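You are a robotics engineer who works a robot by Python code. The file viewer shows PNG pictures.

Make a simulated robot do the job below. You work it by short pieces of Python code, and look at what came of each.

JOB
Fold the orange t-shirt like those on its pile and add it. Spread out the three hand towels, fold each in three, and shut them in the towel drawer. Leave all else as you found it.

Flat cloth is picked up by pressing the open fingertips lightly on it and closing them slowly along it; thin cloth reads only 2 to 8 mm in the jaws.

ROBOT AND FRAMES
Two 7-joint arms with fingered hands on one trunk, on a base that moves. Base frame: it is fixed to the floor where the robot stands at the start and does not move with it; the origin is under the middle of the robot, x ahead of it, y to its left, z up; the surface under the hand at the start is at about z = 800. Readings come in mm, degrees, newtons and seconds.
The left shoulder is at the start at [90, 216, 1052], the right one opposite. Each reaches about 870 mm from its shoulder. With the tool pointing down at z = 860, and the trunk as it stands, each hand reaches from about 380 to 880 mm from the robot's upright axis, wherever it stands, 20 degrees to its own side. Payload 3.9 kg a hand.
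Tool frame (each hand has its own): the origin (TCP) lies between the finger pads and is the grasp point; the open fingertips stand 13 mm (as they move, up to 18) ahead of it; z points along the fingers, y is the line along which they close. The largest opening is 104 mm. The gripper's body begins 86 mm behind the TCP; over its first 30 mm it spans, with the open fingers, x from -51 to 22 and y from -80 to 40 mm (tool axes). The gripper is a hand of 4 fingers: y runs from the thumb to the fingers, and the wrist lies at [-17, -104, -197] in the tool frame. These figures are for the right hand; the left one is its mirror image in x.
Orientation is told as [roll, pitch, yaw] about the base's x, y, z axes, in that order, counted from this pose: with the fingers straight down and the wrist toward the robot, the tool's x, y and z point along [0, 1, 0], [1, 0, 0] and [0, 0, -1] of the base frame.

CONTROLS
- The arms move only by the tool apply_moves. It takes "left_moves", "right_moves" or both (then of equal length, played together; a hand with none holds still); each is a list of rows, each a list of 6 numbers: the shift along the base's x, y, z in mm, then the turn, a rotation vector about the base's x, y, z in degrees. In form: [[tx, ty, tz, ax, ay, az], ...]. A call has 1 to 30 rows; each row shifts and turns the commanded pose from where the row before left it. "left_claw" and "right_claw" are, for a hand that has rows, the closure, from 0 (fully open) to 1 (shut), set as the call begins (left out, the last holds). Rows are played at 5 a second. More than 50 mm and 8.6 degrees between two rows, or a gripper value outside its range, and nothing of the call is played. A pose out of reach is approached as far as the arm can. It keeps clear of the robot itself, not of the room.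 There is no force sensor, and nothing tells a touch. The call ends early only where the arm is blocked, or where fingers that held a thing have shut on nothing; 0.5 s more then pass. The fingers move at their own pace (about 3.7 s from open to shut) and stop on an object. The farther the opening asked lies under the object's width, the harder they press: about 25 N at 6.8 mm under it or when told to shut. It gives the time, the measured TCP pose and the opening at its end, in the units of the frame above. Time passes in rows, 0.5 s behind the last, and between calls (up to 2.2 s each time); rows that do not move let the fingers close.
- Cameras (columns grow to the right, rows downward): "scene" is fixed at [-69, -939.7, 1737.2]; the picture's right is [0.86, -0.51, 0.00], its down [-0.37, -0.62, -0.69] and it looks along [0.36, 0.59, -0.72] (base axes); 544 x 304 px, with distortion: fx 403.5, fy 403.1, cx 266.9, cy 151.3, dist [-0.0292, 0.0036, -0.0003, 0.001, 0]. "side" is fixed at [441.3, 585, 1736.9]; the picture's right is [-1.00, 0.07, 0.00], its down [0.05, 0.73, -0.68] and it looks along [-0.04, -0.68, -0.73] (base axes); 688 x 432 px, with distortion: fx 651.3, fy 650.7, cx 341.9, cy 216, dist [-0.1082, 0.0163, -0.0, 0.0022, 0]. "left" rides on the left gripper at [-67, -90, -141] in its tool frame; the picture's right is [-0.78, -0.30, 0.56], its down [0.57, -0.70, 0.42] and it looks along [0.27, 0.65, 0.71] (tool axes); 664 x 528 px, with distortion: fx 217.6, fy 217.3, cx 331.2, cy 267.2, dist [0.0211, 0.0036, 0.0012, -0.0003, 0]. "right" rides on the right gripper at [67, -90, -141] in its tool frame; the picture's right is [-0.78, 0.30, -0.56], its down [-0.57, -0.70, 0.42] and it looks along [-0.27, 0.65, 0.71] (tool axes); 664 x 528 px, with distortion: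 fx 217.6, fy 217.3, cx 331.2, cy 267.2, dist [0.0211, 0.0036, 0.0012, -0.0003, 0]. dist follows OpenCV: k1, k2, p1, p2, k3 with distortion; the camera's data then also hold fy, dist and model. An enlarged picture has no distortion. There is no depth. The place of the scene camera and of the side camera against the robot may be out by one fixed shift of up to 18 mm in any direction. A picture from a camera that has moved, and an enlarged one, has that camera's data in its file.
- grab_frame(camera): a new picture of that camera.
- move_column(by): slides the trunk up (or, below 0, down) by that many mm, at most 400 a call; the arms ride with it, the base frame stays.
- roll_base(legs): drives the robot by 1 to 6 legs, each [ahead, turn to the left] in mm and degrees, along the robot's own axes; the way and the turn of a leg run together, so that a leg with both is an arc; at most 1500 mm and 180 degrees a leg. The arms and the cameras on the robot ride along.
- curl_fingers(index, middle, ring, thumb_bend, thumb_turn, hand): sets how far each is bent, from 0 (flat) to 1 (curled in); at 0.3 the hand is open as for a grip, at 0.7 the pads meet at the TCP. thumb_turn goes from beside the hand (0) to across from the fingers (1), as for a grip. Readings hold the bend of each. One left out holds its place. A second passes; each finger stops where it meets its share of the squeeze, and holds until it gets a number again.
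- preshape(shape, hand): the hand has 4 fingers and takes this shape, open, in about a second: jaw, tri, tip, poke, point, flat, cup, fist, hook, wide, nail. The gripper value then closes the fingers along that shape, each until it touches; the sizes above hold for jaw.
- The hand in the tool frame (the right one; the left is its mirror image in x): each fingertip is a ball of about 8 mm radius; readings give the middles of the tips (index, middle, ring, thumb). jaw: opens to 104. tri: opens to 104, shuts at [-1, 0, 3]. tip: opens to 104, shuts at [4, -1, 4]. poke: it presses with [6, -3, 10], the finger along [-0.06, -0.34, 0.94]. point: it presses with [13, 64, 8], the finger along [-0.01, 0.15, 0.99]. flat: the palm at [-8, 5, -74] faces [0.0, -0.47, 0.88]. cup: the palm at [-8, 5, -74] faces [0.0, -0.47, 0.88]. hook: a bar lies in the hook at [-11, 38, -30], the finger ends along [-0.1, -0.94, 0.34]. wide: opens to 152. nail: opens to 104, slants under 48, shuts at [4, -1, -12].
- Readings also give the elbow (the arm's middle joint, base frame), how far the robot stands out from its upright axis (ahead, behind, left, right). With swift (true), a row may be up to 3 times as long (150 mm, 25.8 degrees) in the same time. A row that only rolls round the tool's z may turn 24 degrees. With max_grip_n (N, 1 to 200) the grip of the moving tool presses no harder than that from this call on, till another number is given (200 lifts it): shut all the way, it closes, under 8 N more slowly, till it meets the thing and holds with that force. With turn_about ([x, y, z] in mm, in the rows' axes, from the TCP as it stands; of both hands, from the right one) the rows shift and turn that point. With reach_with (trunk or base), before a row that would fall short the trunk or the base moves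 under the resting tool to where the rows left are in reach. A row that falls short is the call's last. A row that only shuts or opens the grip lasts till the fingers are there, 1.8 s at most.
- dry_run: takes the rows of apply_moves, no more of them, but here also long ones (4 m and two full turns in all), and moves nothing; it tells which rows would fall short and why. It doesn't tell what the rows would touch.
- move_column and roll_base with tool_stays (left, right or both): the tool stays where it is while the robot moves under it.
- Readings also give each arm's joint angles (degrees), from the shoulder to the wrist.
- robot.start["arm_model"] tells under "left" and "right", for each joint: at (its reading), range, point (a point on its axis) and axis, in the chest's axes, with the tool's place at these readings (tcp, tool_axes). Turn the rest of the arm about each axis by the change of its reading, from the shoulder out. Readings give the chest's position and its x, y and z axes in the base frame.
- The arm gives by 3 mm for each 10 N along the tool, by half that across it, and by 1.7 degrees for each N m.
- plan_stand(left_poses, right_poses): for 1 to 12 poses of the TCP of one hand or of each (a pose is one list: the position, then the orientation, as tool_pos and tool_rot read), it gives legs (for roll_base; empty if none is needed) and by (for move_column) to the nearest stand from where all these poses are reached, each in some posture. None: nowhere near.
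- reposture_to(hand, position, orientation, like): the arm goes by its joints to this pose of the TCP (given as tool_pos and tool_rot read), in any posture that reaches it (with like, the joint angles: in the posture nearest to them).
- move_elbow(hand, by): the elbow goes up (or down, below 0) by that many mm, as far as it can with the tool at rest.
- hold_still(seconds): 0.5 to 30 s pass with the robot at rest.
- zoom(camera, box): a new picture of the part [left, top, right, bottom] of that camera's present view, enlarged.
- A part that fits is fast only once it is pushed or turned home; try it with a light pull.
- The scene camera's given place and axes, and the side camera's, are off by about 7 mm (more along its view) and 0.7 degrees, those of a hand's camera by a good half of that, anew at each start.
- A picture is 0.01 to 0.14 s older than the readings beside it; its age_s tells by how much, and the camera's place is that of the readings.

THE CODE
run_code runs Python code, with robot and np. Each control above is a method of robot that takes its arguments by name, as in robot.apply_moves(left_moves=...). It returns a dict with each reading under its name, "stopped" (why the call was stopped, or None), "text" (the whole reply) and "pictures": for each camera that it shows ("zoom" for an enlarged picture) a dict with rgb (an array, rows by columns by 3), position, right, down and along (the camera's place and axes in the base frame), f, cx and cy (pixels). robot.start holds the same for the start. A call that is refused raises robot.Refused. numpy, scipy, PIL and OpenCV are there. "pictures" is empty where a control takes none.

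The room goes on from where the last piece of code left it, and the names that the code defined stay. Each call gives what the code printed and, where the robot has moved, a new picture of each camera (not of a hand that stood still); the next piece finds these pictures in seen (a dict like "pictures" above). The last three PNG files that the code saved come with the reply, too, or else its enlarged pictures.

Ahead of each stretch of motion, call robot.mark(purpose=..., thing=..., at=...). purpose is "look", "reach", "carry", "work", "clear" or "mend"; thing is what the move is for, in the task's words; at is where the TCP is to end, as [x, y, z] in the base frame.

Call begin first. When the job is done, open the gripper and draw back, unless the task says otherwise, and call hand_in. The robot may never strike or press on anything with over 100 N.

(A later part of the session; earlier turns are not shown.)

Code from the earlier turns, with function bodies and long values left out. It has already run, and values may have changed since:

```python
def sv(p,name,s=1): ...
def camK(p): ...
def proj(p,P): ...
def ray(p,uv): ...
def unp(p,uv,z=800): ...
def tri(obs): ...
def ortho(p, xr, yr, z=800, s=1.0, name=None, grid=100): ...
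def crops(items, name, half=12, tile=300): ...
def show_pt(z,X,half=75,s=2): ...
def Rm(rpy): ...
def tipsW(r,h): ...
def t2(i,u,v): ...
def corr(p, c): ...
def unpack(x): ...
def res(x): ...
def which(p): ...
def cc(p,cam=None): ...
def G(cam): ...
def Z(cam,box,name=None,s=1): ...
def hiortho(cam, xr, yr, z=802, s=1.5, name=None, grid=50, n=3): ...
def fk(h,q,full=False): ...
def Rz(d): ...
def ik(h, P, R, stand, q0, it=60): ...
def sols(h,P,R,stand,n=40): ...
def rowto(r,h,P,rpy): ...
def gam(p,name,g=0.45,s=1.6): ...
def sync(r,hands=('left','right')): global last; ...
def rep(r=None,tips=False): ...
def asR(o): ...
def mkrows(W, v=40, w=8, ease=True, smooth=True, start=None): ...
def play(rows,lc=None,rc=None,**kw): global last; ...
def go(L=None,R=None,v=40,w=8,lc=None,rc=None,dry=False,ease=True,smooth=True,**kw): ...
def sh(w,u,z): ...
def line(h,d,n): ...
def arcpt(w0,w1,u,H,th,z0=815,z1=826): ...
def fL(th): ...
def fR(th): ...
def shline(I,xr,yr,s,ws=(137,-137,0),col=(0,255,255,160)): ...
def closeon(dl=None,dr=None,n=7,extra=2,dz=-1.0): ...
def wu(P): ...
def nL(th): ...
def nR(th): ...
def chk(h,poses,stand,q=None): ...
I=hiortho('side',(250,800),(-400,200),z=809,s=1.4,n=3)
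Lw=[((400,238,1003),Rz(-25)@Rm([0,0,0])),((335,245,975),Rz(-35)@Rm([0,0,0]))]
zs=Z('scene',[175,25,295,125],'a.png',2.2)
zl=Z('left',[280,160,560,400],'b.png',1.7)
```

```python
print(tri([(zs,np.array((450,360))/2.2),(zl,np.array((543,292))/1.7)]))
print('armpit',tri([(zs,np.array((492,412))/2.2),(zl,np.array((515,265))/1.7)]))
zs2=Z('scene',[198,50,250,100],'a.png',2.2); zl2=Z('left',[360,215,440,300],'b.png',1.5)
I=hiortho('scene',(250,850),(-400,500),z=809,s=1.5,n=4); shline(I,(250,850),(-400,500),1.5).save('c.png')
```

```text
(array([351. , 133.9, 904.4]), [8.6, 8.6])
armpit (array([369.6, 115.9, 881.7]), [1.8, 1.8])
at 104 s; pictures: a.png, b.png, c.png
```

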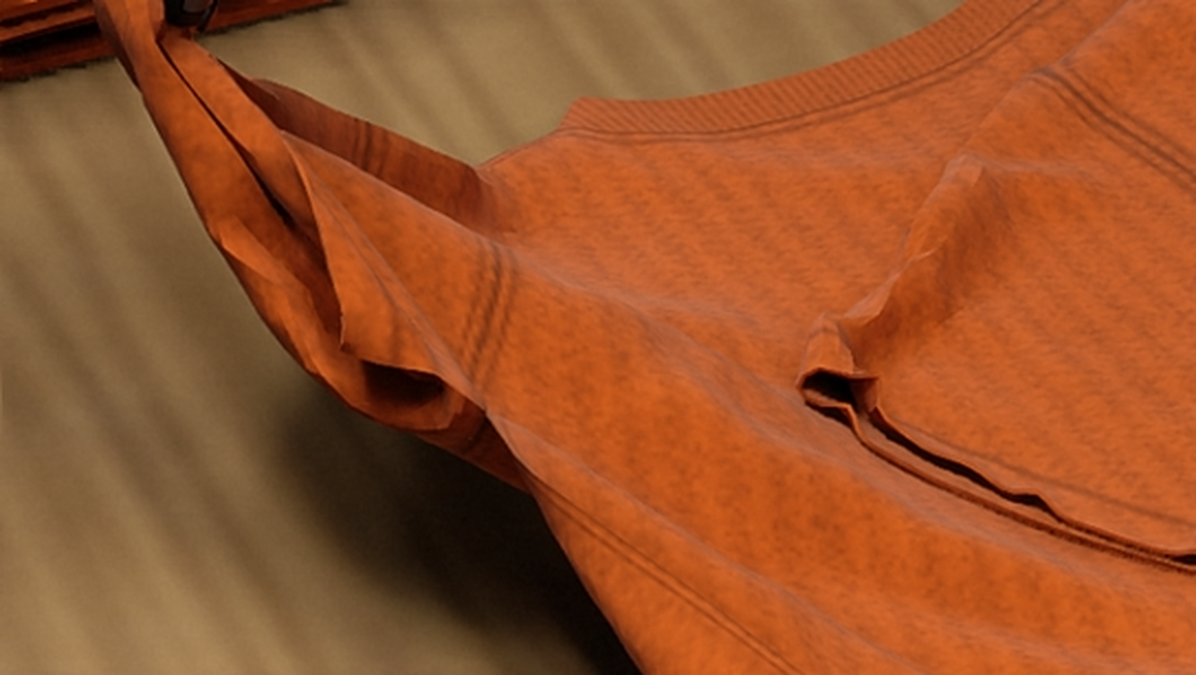

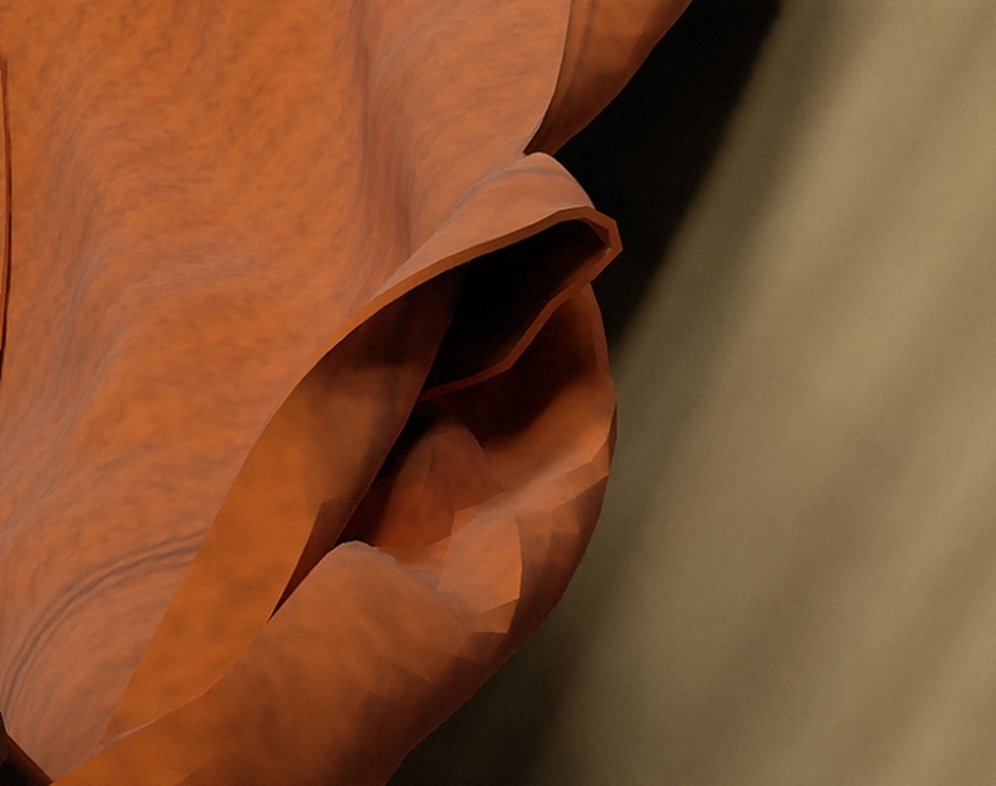

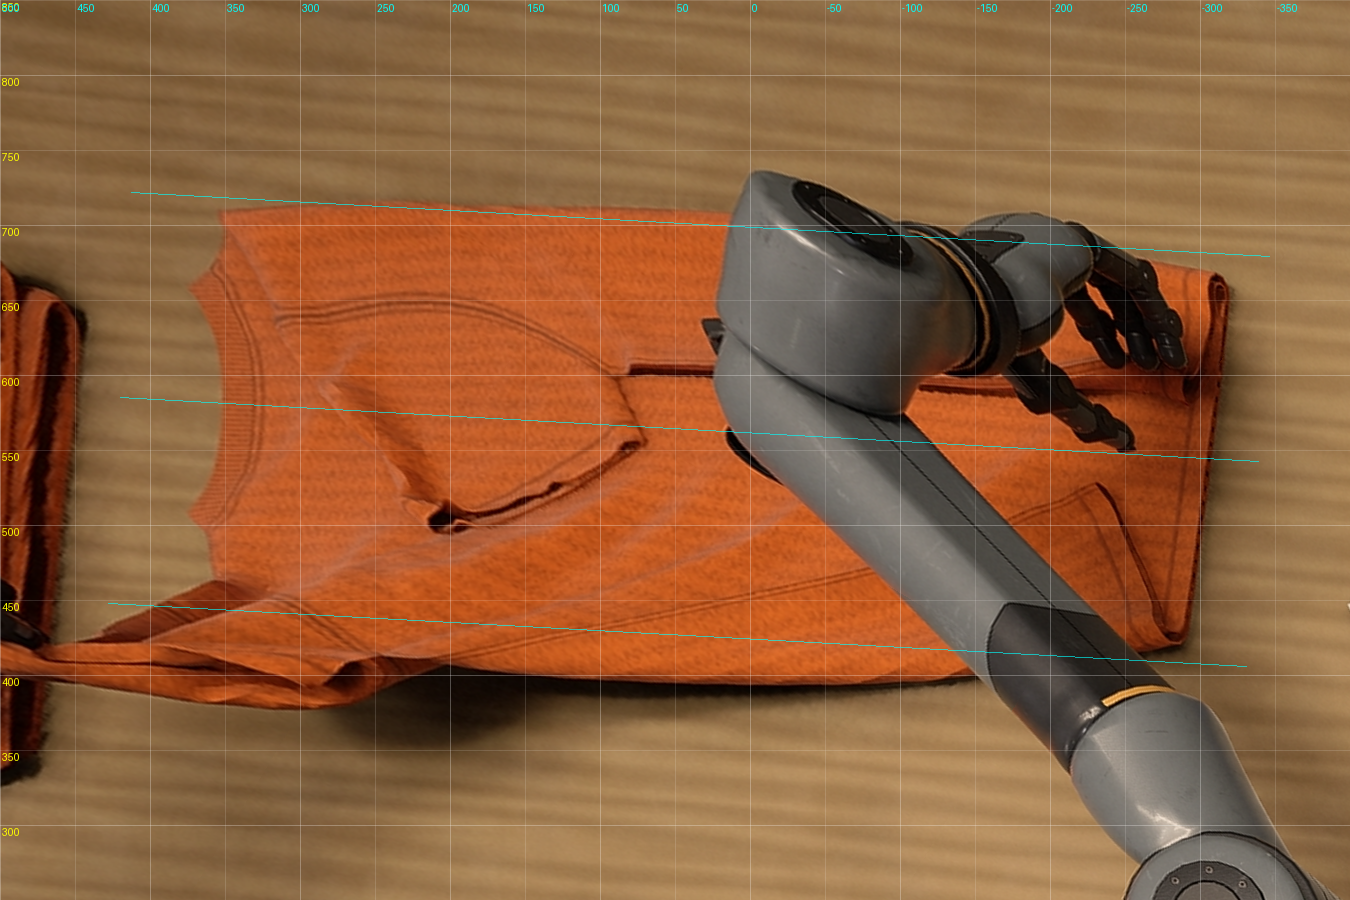

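```python
X,e=tri([(zs2,np.array((343,347))/2.2),(zl2,np.array((612,232))/1.5)]);print(X,e)
print(tri([(zs2,np.array((485,408))/2.2),(zl2,np.array((530,153))/1.5)]))
oR=Rz(35)@Rm([0,0,0])
Rw=[((500,-170,935),Rz(12)@Rm([0,0,0])),((390,50,965),oR),(X+[0,-25,42],oR)]
go(R=Rw,v=40,dry=True)
chk('right',Rw,(-90,0,0,1029))
```

```text
[333.8 144.7 919.8] [2.0, 2.0]
(array([361.4, 126. , 900.8]), [3.7, 3.7])
14 rows: every row is in reach
right fingertips at the last pose, as now bent (base frame): [[351.0, 142.0, 958.0], [362.0, 125.0, 958.0], [374.0, 108.0, 961.0], [312.0, 104.0, 959.0]]
r [ 500 -170  935] [ 57.  69. -40. 120.  65. -79.  48.] err 0.0 0.0 el [ 172. -451. 1020.]
r [390  50 965] [ 74.  45. -50. 126.  65. -87.  56.] err 0.1 0.0 el [ 261. -344. 1025.]
r [334. 120. 962.] [ 81.  34. -55. 127.  61. -92.  68.] err 0.1 0.0 el [ 283. -283. 1035.]
at 104 s; pictures: scene, side
```

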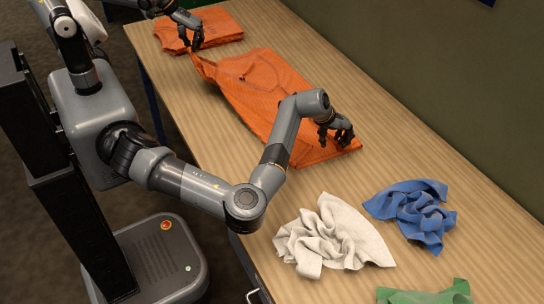

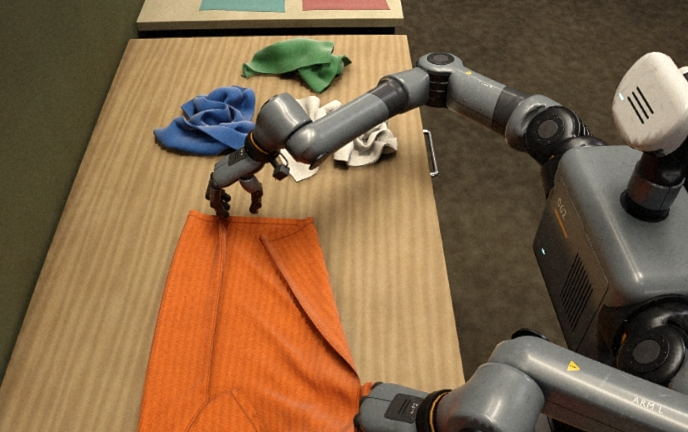

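```python
robot.mark(purpose='mend',thing='orange t-shirt: near sleeve, lower cuff corner',at=[338,143,920])
oR=Rz(30)@Rm([0,0,0])
Rw=[((500,-170,935),Rz(12)@Rm([0,0,0])),((390,50,965),oR),((340,132,950),oR)]
r=go(R=Rw,v=42,rc=0.68); rep()
zs2=Z('scene',[190,45,250,100],'a.png',2.2); zl2=Z('left',[340,190,460,310],'b.png',1.3); zr=Z('right',[220,240,400,400],'c.png',1.3)
```

```text
t 106.8 stopped None base [-89.2, 0.1, 0.1] chest [-89.7, -0.4, 1029.1]
  left [335.9, 245.5, 975.0] [0.0, 0.2, -34.9] gap 0.0 q [48, 130, -27, 141, 130, -45, 2] el [-63, 455, 1199]
  right [339.9, 131.9, 949.7] [0.0, 0.0, 29.9] gap 34.8 q [82, 31, -58, 124, 58, -94, 74] el [287, -267, 1034]
at 107 s; pictures: scene, right, side, a.png, b.png, c.png
```

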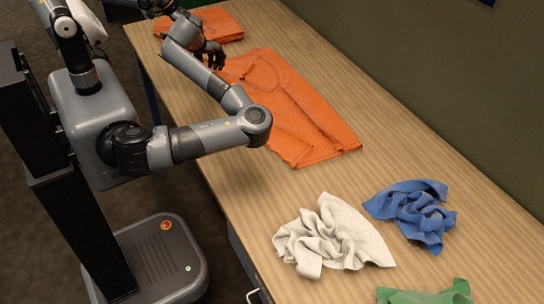

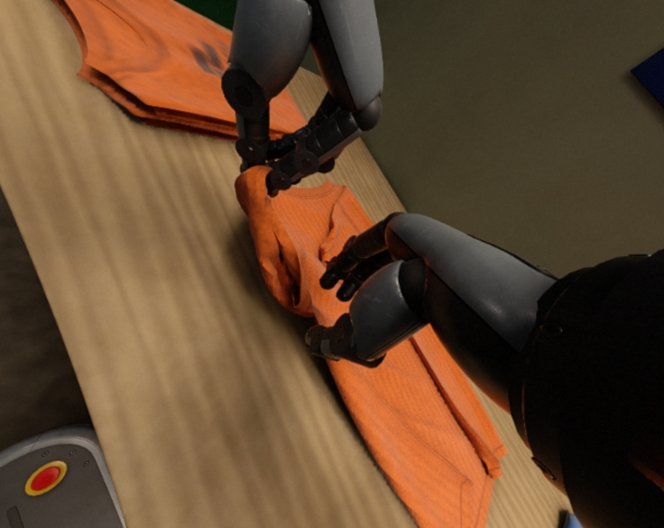

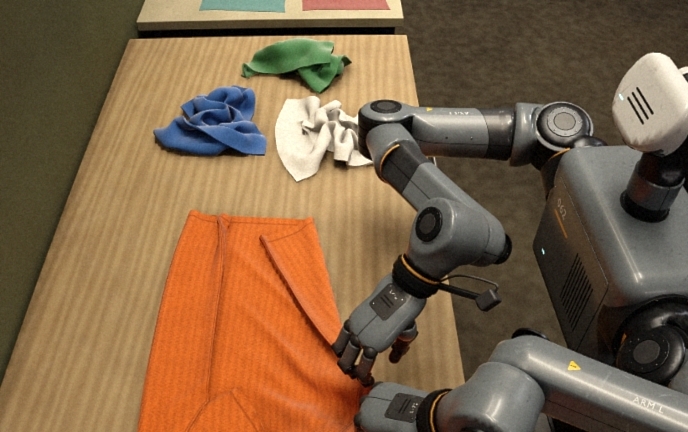

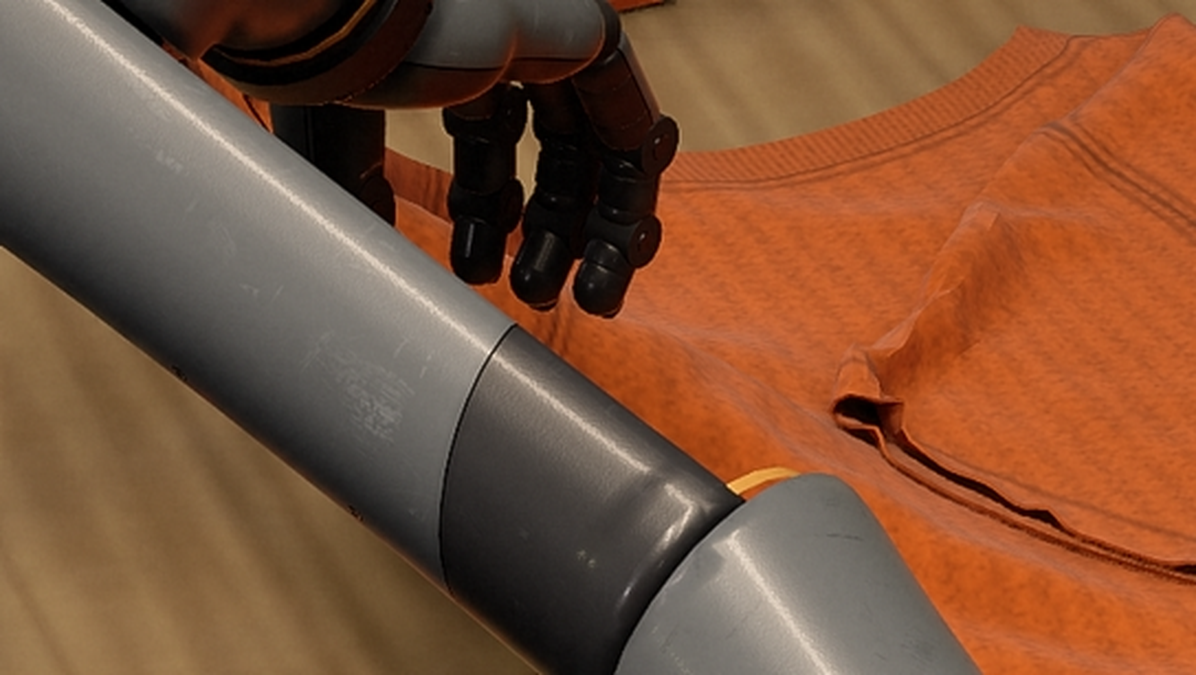

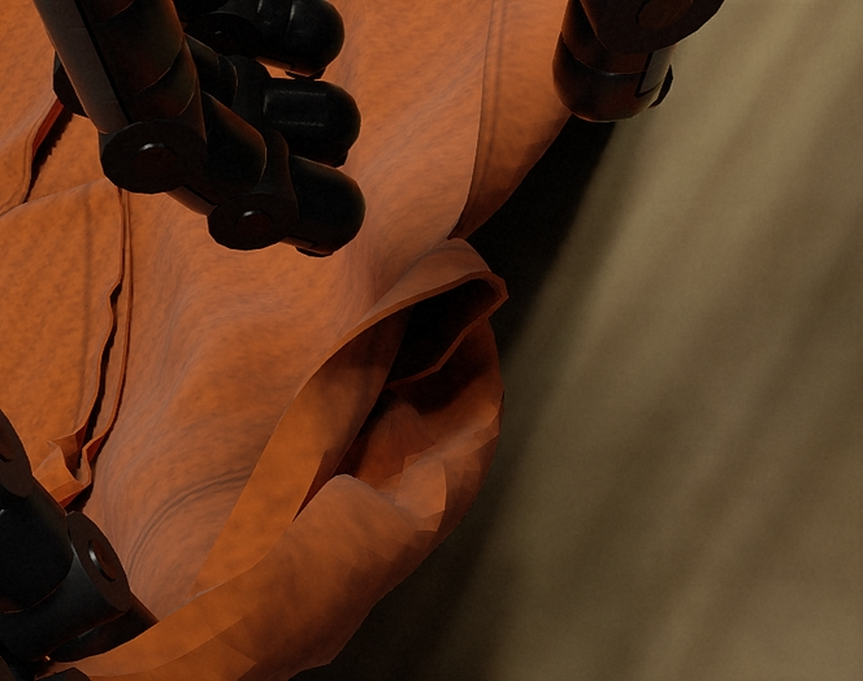

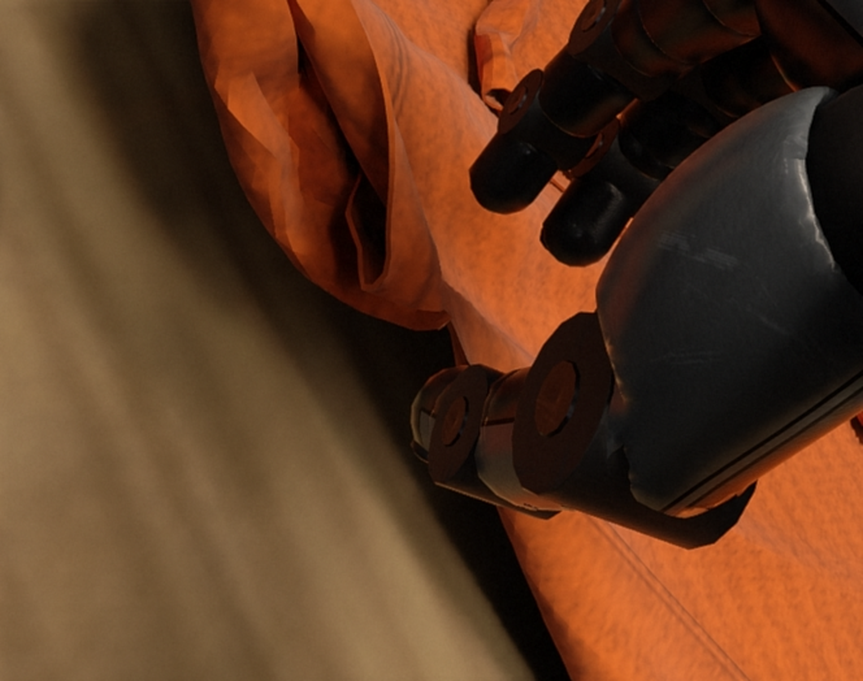

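```python
X,e=tri([(zr,np.array((366,290))/1.3),(zl2,np.array((505,292))/1.3)]);print(X,e)
X2,e=tri([(zr,np.array((448,320))/1.3),(zl2,np.array((455,238))/1.3)]);print(X2,e)
Pg=X+np.array([5,3,-3.])+[0,0,4]
r=go(R=[(Pg,None)],v=14); rep()
zl2=Z('left',[340,190,460,310],'b.png',1.3); zr=Z('right',[220,240,400,400],'c.png',1.3)
```

```text
[328.8 147.6 924.1] [0.7, 0.7]
[349.6 132.6 913.1] [0.7, 0.7]
t 108.0 stopped None base [-89.2, 0.1, 0.1] chest [-89.6, -0.2, 1029.1]
  left [336.0, 245.7, 974.9] [0.0, 0.2, -34.9] gap 0.0 q [48, 130, -27, 141, 130, -45, 2] el [-63, 454, 1199]
  right [334.6, 151.0, 925.2] [0.0, 0.0, 29.9] gap 35.0 q [81, 28, -62, 123, 54, -92, 76] el [289, -252, 1024]
at 108 s; pictures: scene, right, side, b.png, c.png
```

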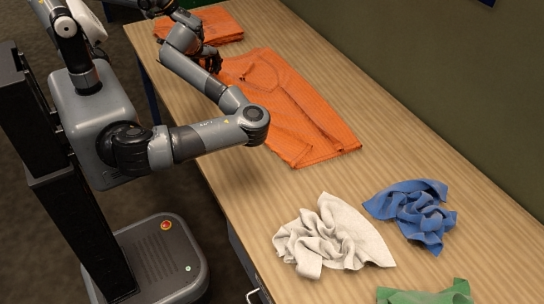

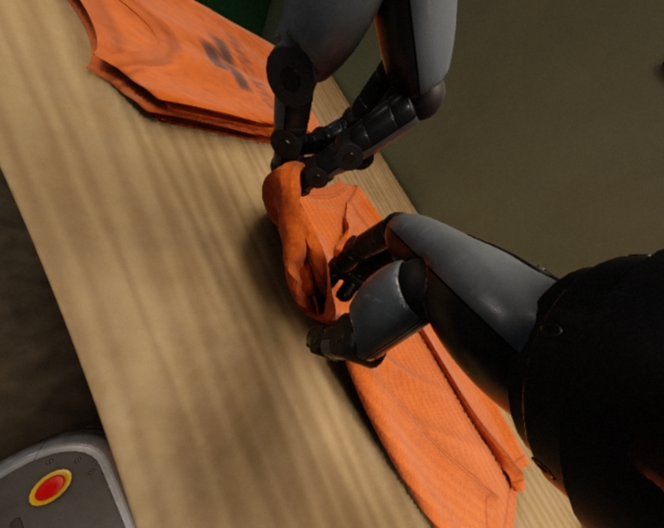

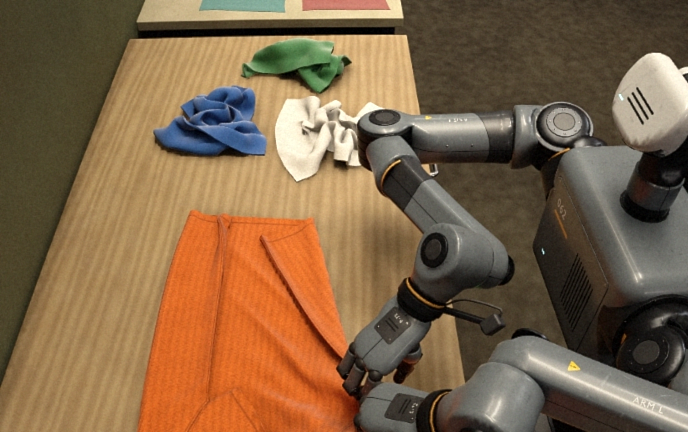

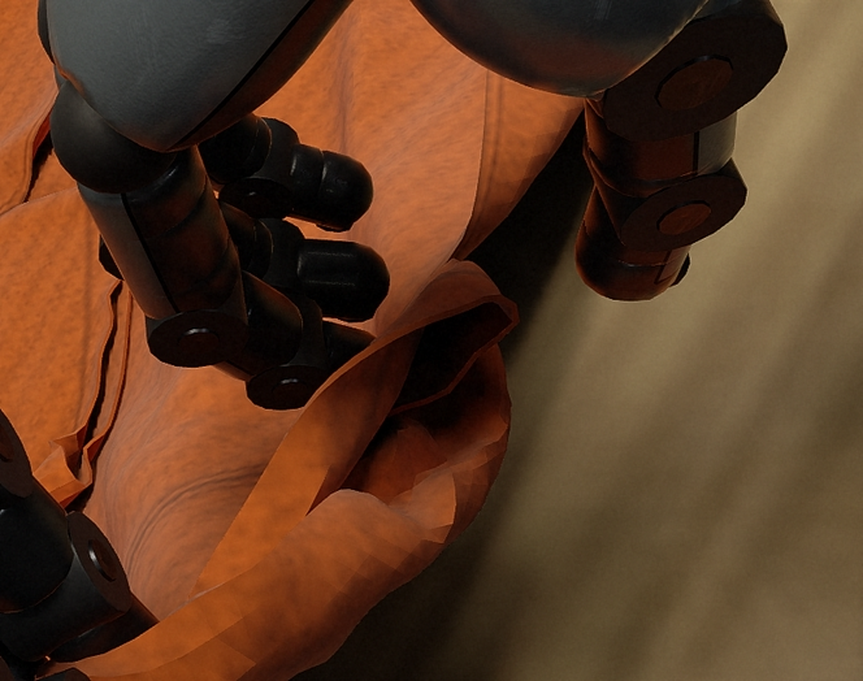

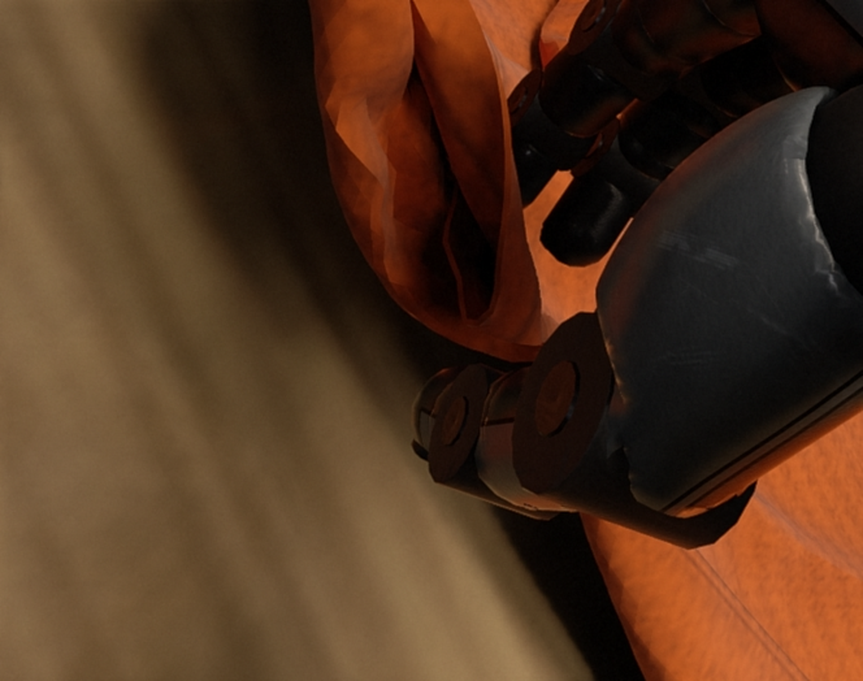

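```python
r=go(R=[((336,150,922),Rz(14)@Rm([0,0,0]))],v=2,w=3,rc=1,ease=False); r=play({'right':np.zeros((2,6))}); rep(tips=True)
Lw=[(sh(-212,535,990),Rz(-35)@Rm([0,0,0]))];Rw=[(sh(-195,412,942),Rz(25)@Rm([0,0,0]))]
go(L=Lw,R=Rw,v=15,dry=True)
r=go(L=Lw,R=Rw,v=15); rep()
zl2=Z('left',[300,150,520,380],'b.png',1.3); zr=Z('right',[160,120,400,400],'c.png',1.3)
```

```text
t 110.6 stopped None base [-89.2, 0.1, 0.1] chest [-89.7, -0.3, 1029.1]
  left [335.9, 245.5, 974.8] [0.0, 0.1, -34.9] gap 0.0 q [48, 130, -27, 141, 130, -45, 2] el [-63, 455, 1199]
     bend [0.69, 0.71, 0.72, 0.7, 1.0] tips [[-7.1, 2.6, 4.1], [10.9, 4.7, 4.5], [28.6, -0.1, -0.8], [2.8, -9.8, 2.9]] cmd [335. 245. 975.]
  right [336.7, 150.3, 922.4] [0.1, 0.0, 13.9] gap 0.0 q [83, 23, -64, 120, 52, -102, 91] el [291, -227, 1027]
     bend [0.71, 0.71, 0.72, 0.7, 1.0] tips [[7.2, 1.2, 4.3], [-11.5, 1.6, 5.0], [-29.6, 1.1, -0.1], [-1.4, -9.1, 2.9]] cmd [336. 150. 922.]
5 rows: every row is in reach
left fingertips at the last pose, as now bent (base frame): [[362.0, 230.0, 986.0], [373.0, 244.0, 985.0], [380.0, 261.0, 990.0], [357.0, 246.0, 987.0]]
right fingertips at the last pose, as now bent (base frame): [[371.0, 120.0, 938.0], [380.0, 104.0, 937.0], [386.0, 87.0, 942.0], [366.0, 108.0, 939.0]]
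t 112.0 stopped None base [-89.2, 0.1, -0.0] chest [-89.6, -0.3, 1029.1]
  left [362.7, 235.6, 989.5] [-0.2, 0.0, -34.9] gap 0.0 q [43, 120, -20, 136, 122, -51, 9] el [-23, 476, 1174]
  right [372.8, 113.9, 942.6] [0.2, 0.2, 25.1] gap 0.0 q [80, 33, -58, 122, 56, -94, 73] el [284, -279, 1026]
at 113 s; pictures: scene, right, left, side, b.png, c.png
```

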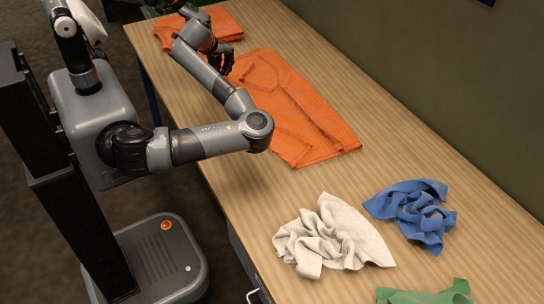

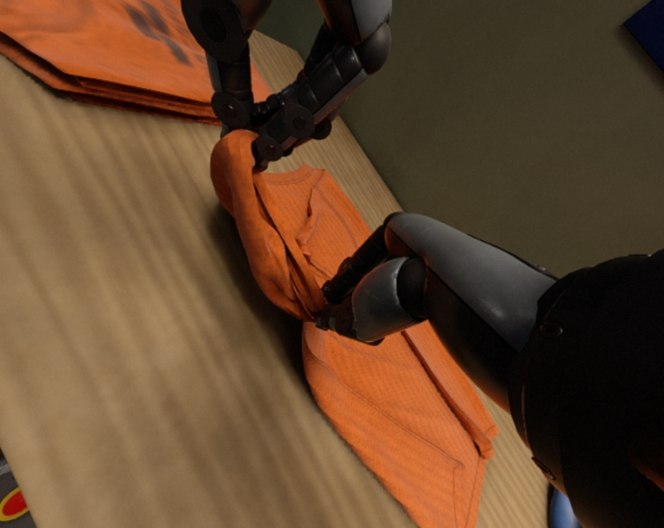

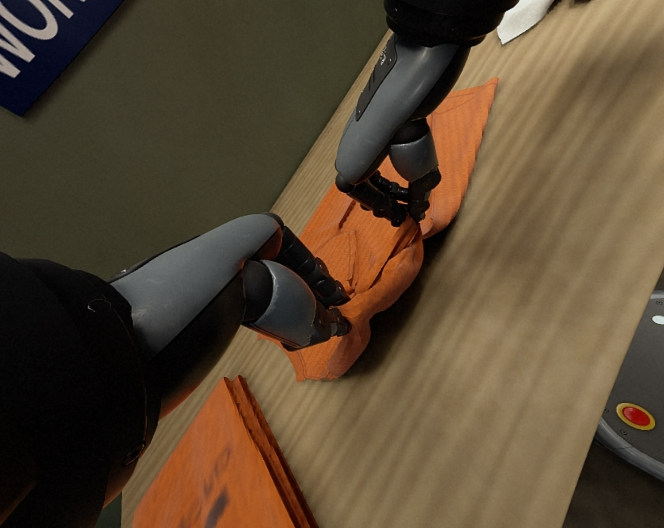

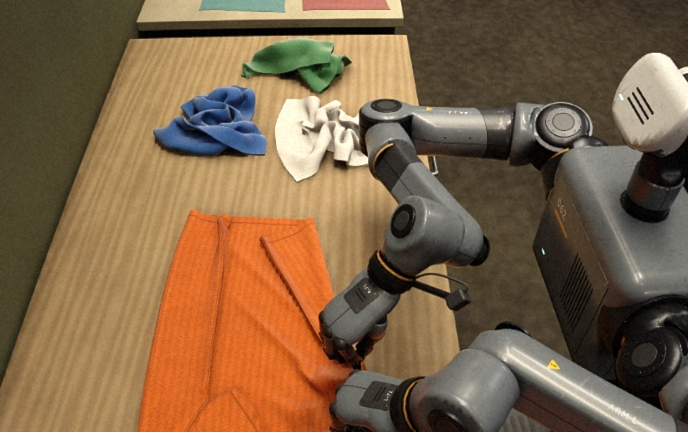

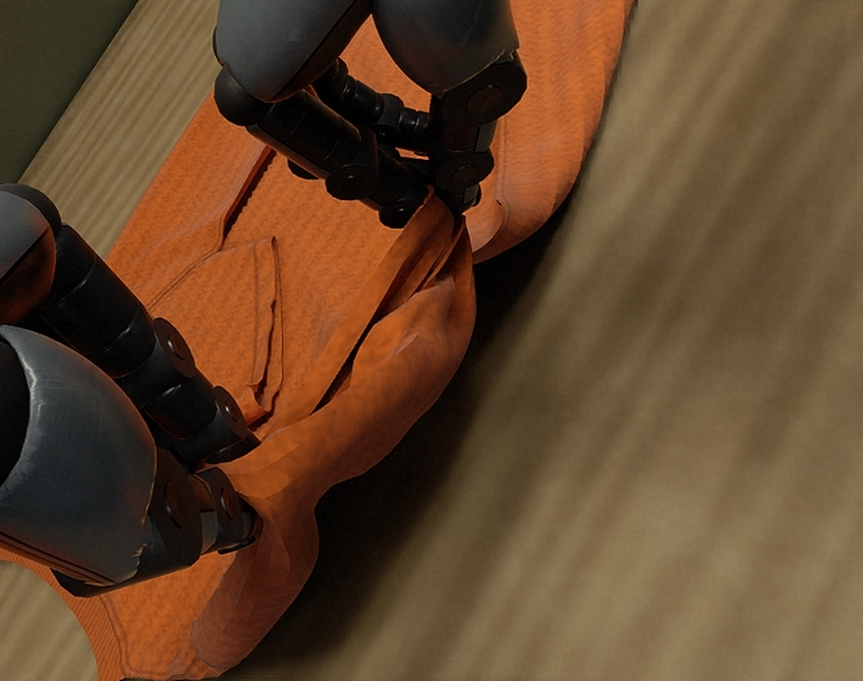

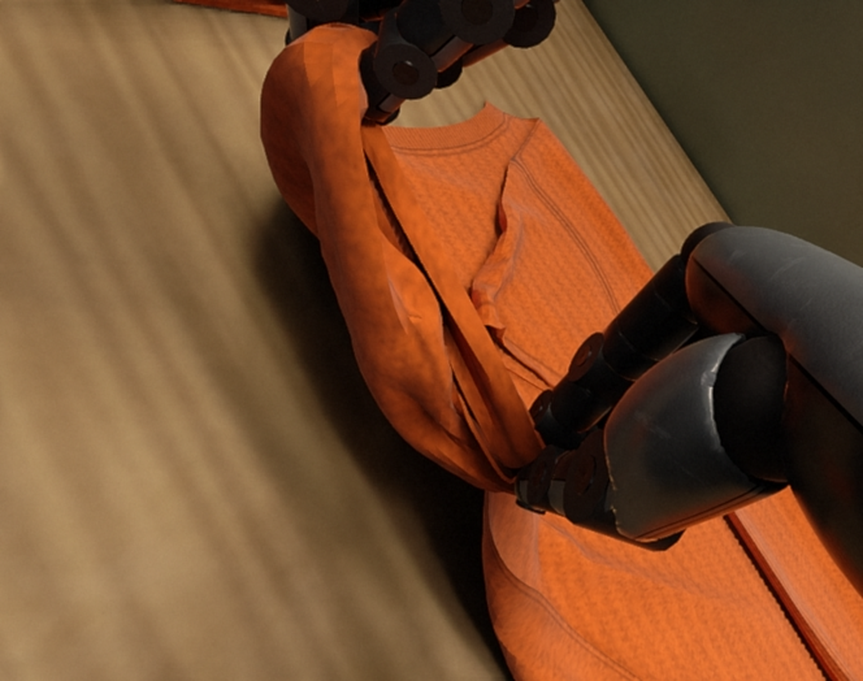

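```python
def sL(th):
    t=np.radians(th); k=(th-68)/112
    return (sh(-137-(197-8*k)*np.cos(t),535-25*k,808+22*k+(197-35*k)*np.sin(t)),Rz(-35-5*k)@Rm([0,10*k,0]))
def sR(th):
    t=np.radians(th); k=(th-68)/112
    return (sh(-137-(147-8*k)*np.cos(t),412-20*k,806+18*k+(147-25*k)*np.sin(t)),Rz(25+15*k)@Rm([0,10*k,0]))
ths=(90,112,134,156)
robot.mark(purpose='mend',thing='orange t-shirt: fold near side in again',at=[float(a) for a in sL(180)[0]])
go(L=[sL(t) for t in ths],R=[sR(t) for t in ths],v=24,dry=True)
r=go(L=[sL(t) for t in ths],R=[sR(t) for t in ths],v=24); rep()
zl2=Z('left',[280,150,664,528],'b.png',1.5); zr=Z('right',[0,120,400,528],'c.png',1.5)
I=ortho(G('right'),(300,800),(-350,450),z=812,s=1.6,grid=50); shline(I,(300,800),(-350,450),1.6).save('a.png')
```

```text
14 rows: every row is in reach
left fingertips at the last pose, as now bent (base frame): [[609.0, 196.0, 890.0], [621.0, 210.0, 889.0], [629.0, 226.0, 894.0], [605.0, 213.0, 893.0]]
right fingertips at the last pose, as now bent (base frame): [[555.0, 93.0, 868.0], [567.0, 79.0, 866.0], [577.0, 64.0, 872.0], [553.0, 80.0, 870.0]]
t 116.0 stopped None base [-89.2, 0.1, -0.0] chest [-89.7, -0.3, 1029.2]
  left [610.1, 201.5, 893.4] [-0.4, 7.9, -38.9] gap 0.0 q [69, 51, -45, 77, 81, -77, -4] el [240, 379, 1016]
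  right [559.0, 88.3, 872.5] [0.0, 7.7, 36.9] gap 0.0 q [81, 25, -61, 78, 67, -73, 30] el [289, -241, 1020]
at 116 s; pictures: scene, right, left, side, b.png, c.png, a.png
```

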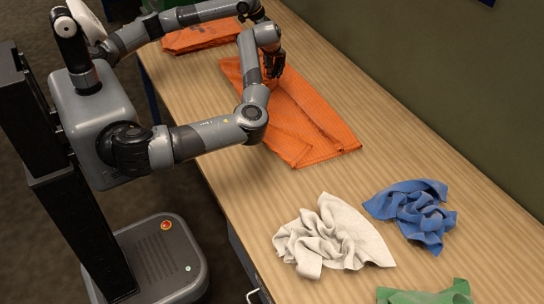

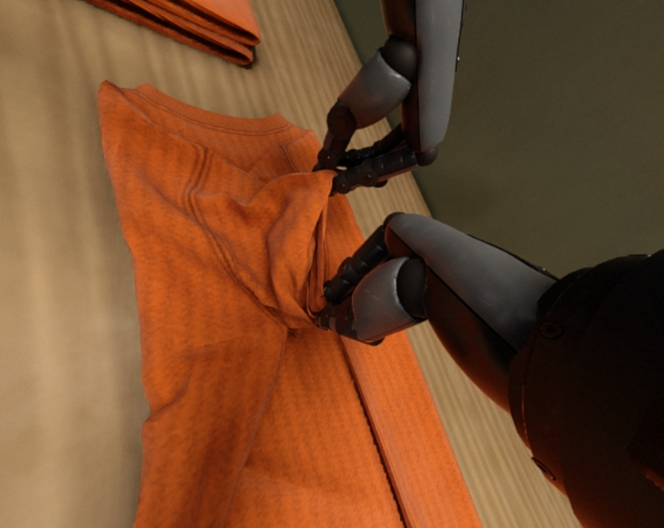

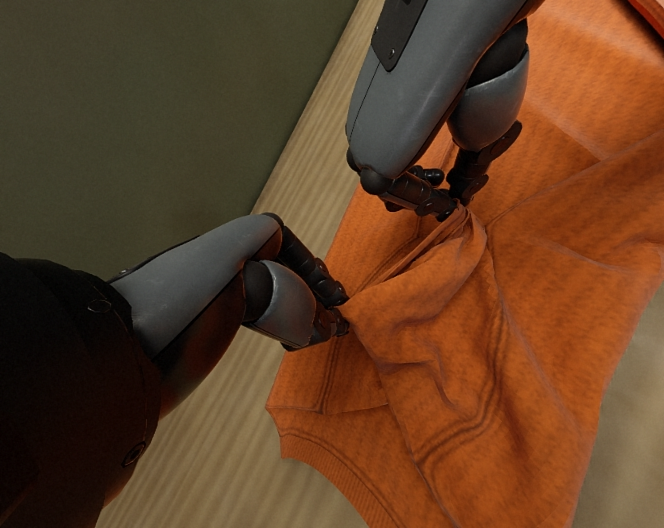

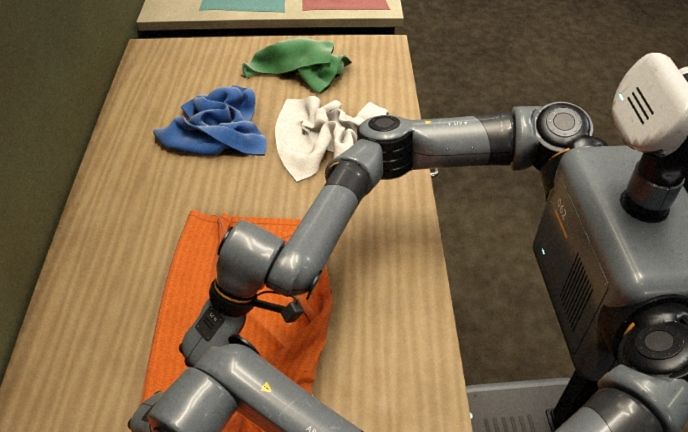

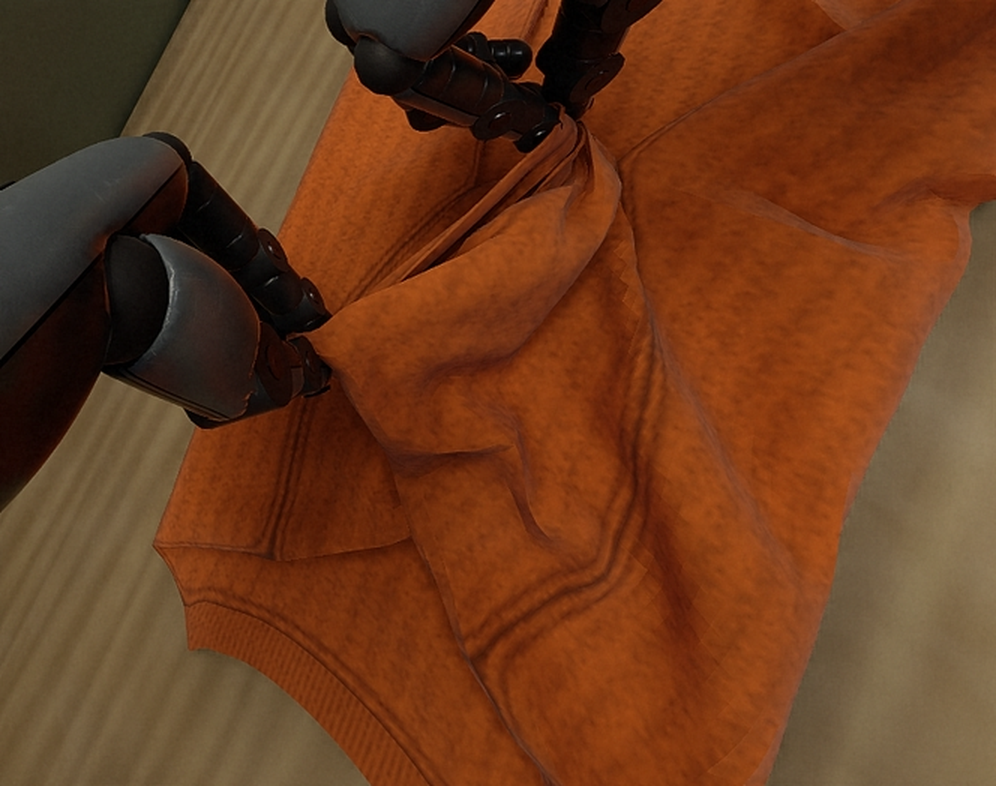

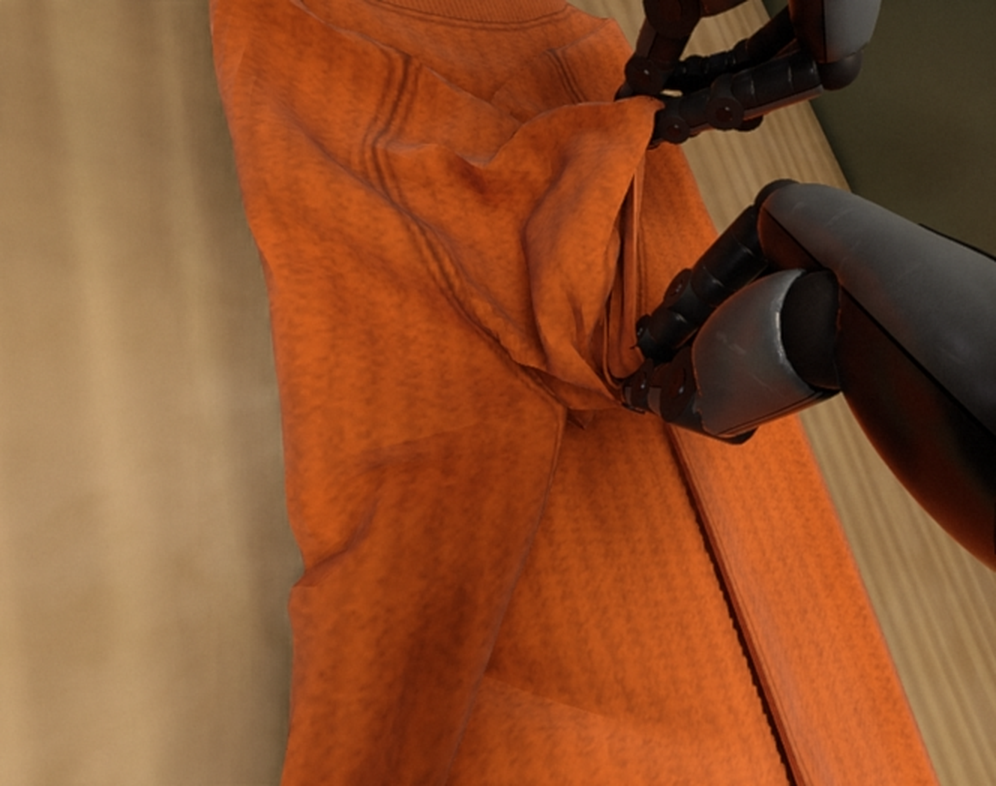

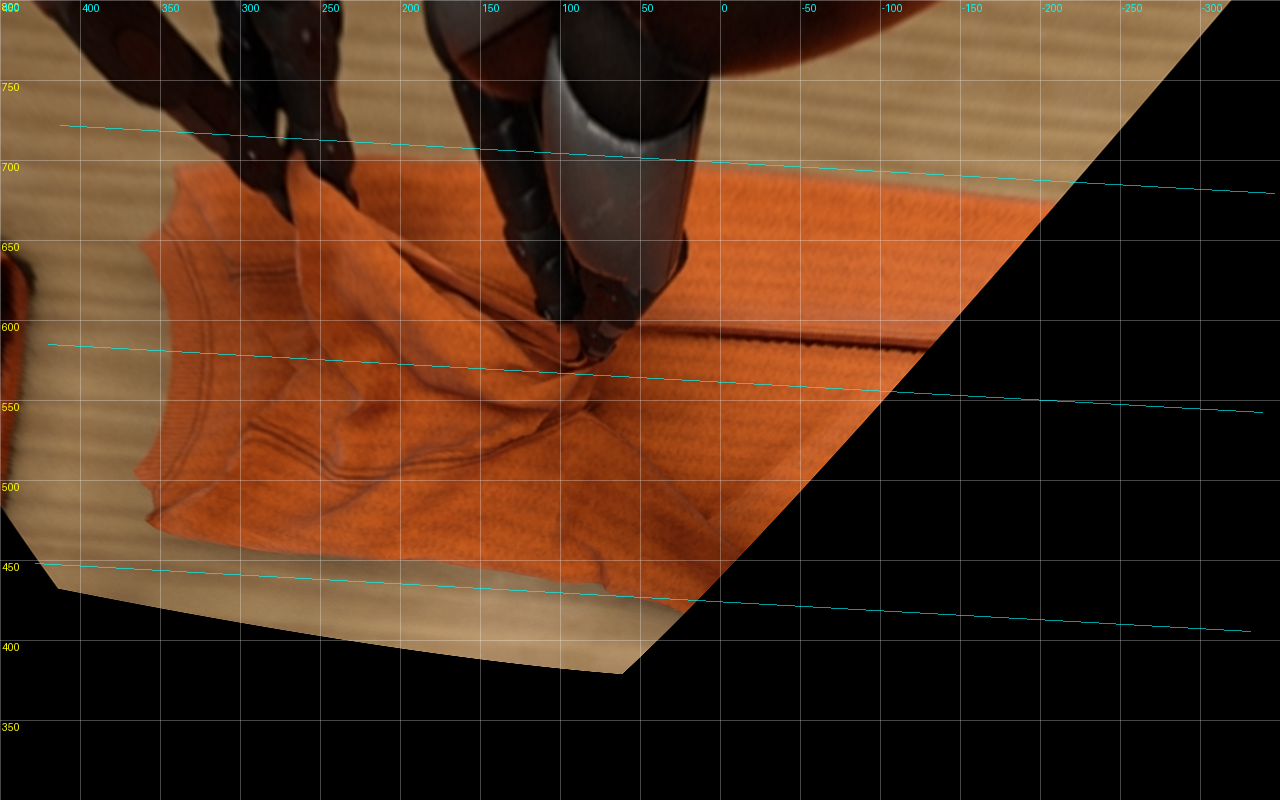

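```python
r=go(L=[((604,201,865),None),((609,198,834),None)],R=[((555,86,850),None),((560,83,826),None)],v=14); rep()
zl2=Z('left',[280,150,664,528],'b.png',1.5)
I=ortho(G('right'),(300,800),(-350,450),z=812,s=1.6,grid=50); shline(I,(300,800),(-350,450),1.6).save('a.png')
```

```text
t 117.7 stopped None base [-89.2, 0.1, -0.0] chest [-89.7, -0.3, 1029.5]
  left [609.5, 196.7, 834.1] [-0.3, 7.9, -38.8] gap 0.0 q [64, 51, -48, 78, 79, -71, -3] el [234, 382, 993]
  right [560.9, 83.8, 826.0] [0.0, 7.6, 36.7] gap 0.0 q [77, 25, -63, 78, 64, -69, 30] el [286, -246, 996]
at 118 s; pictures: scene, right, left, side, b.png, a.png
```

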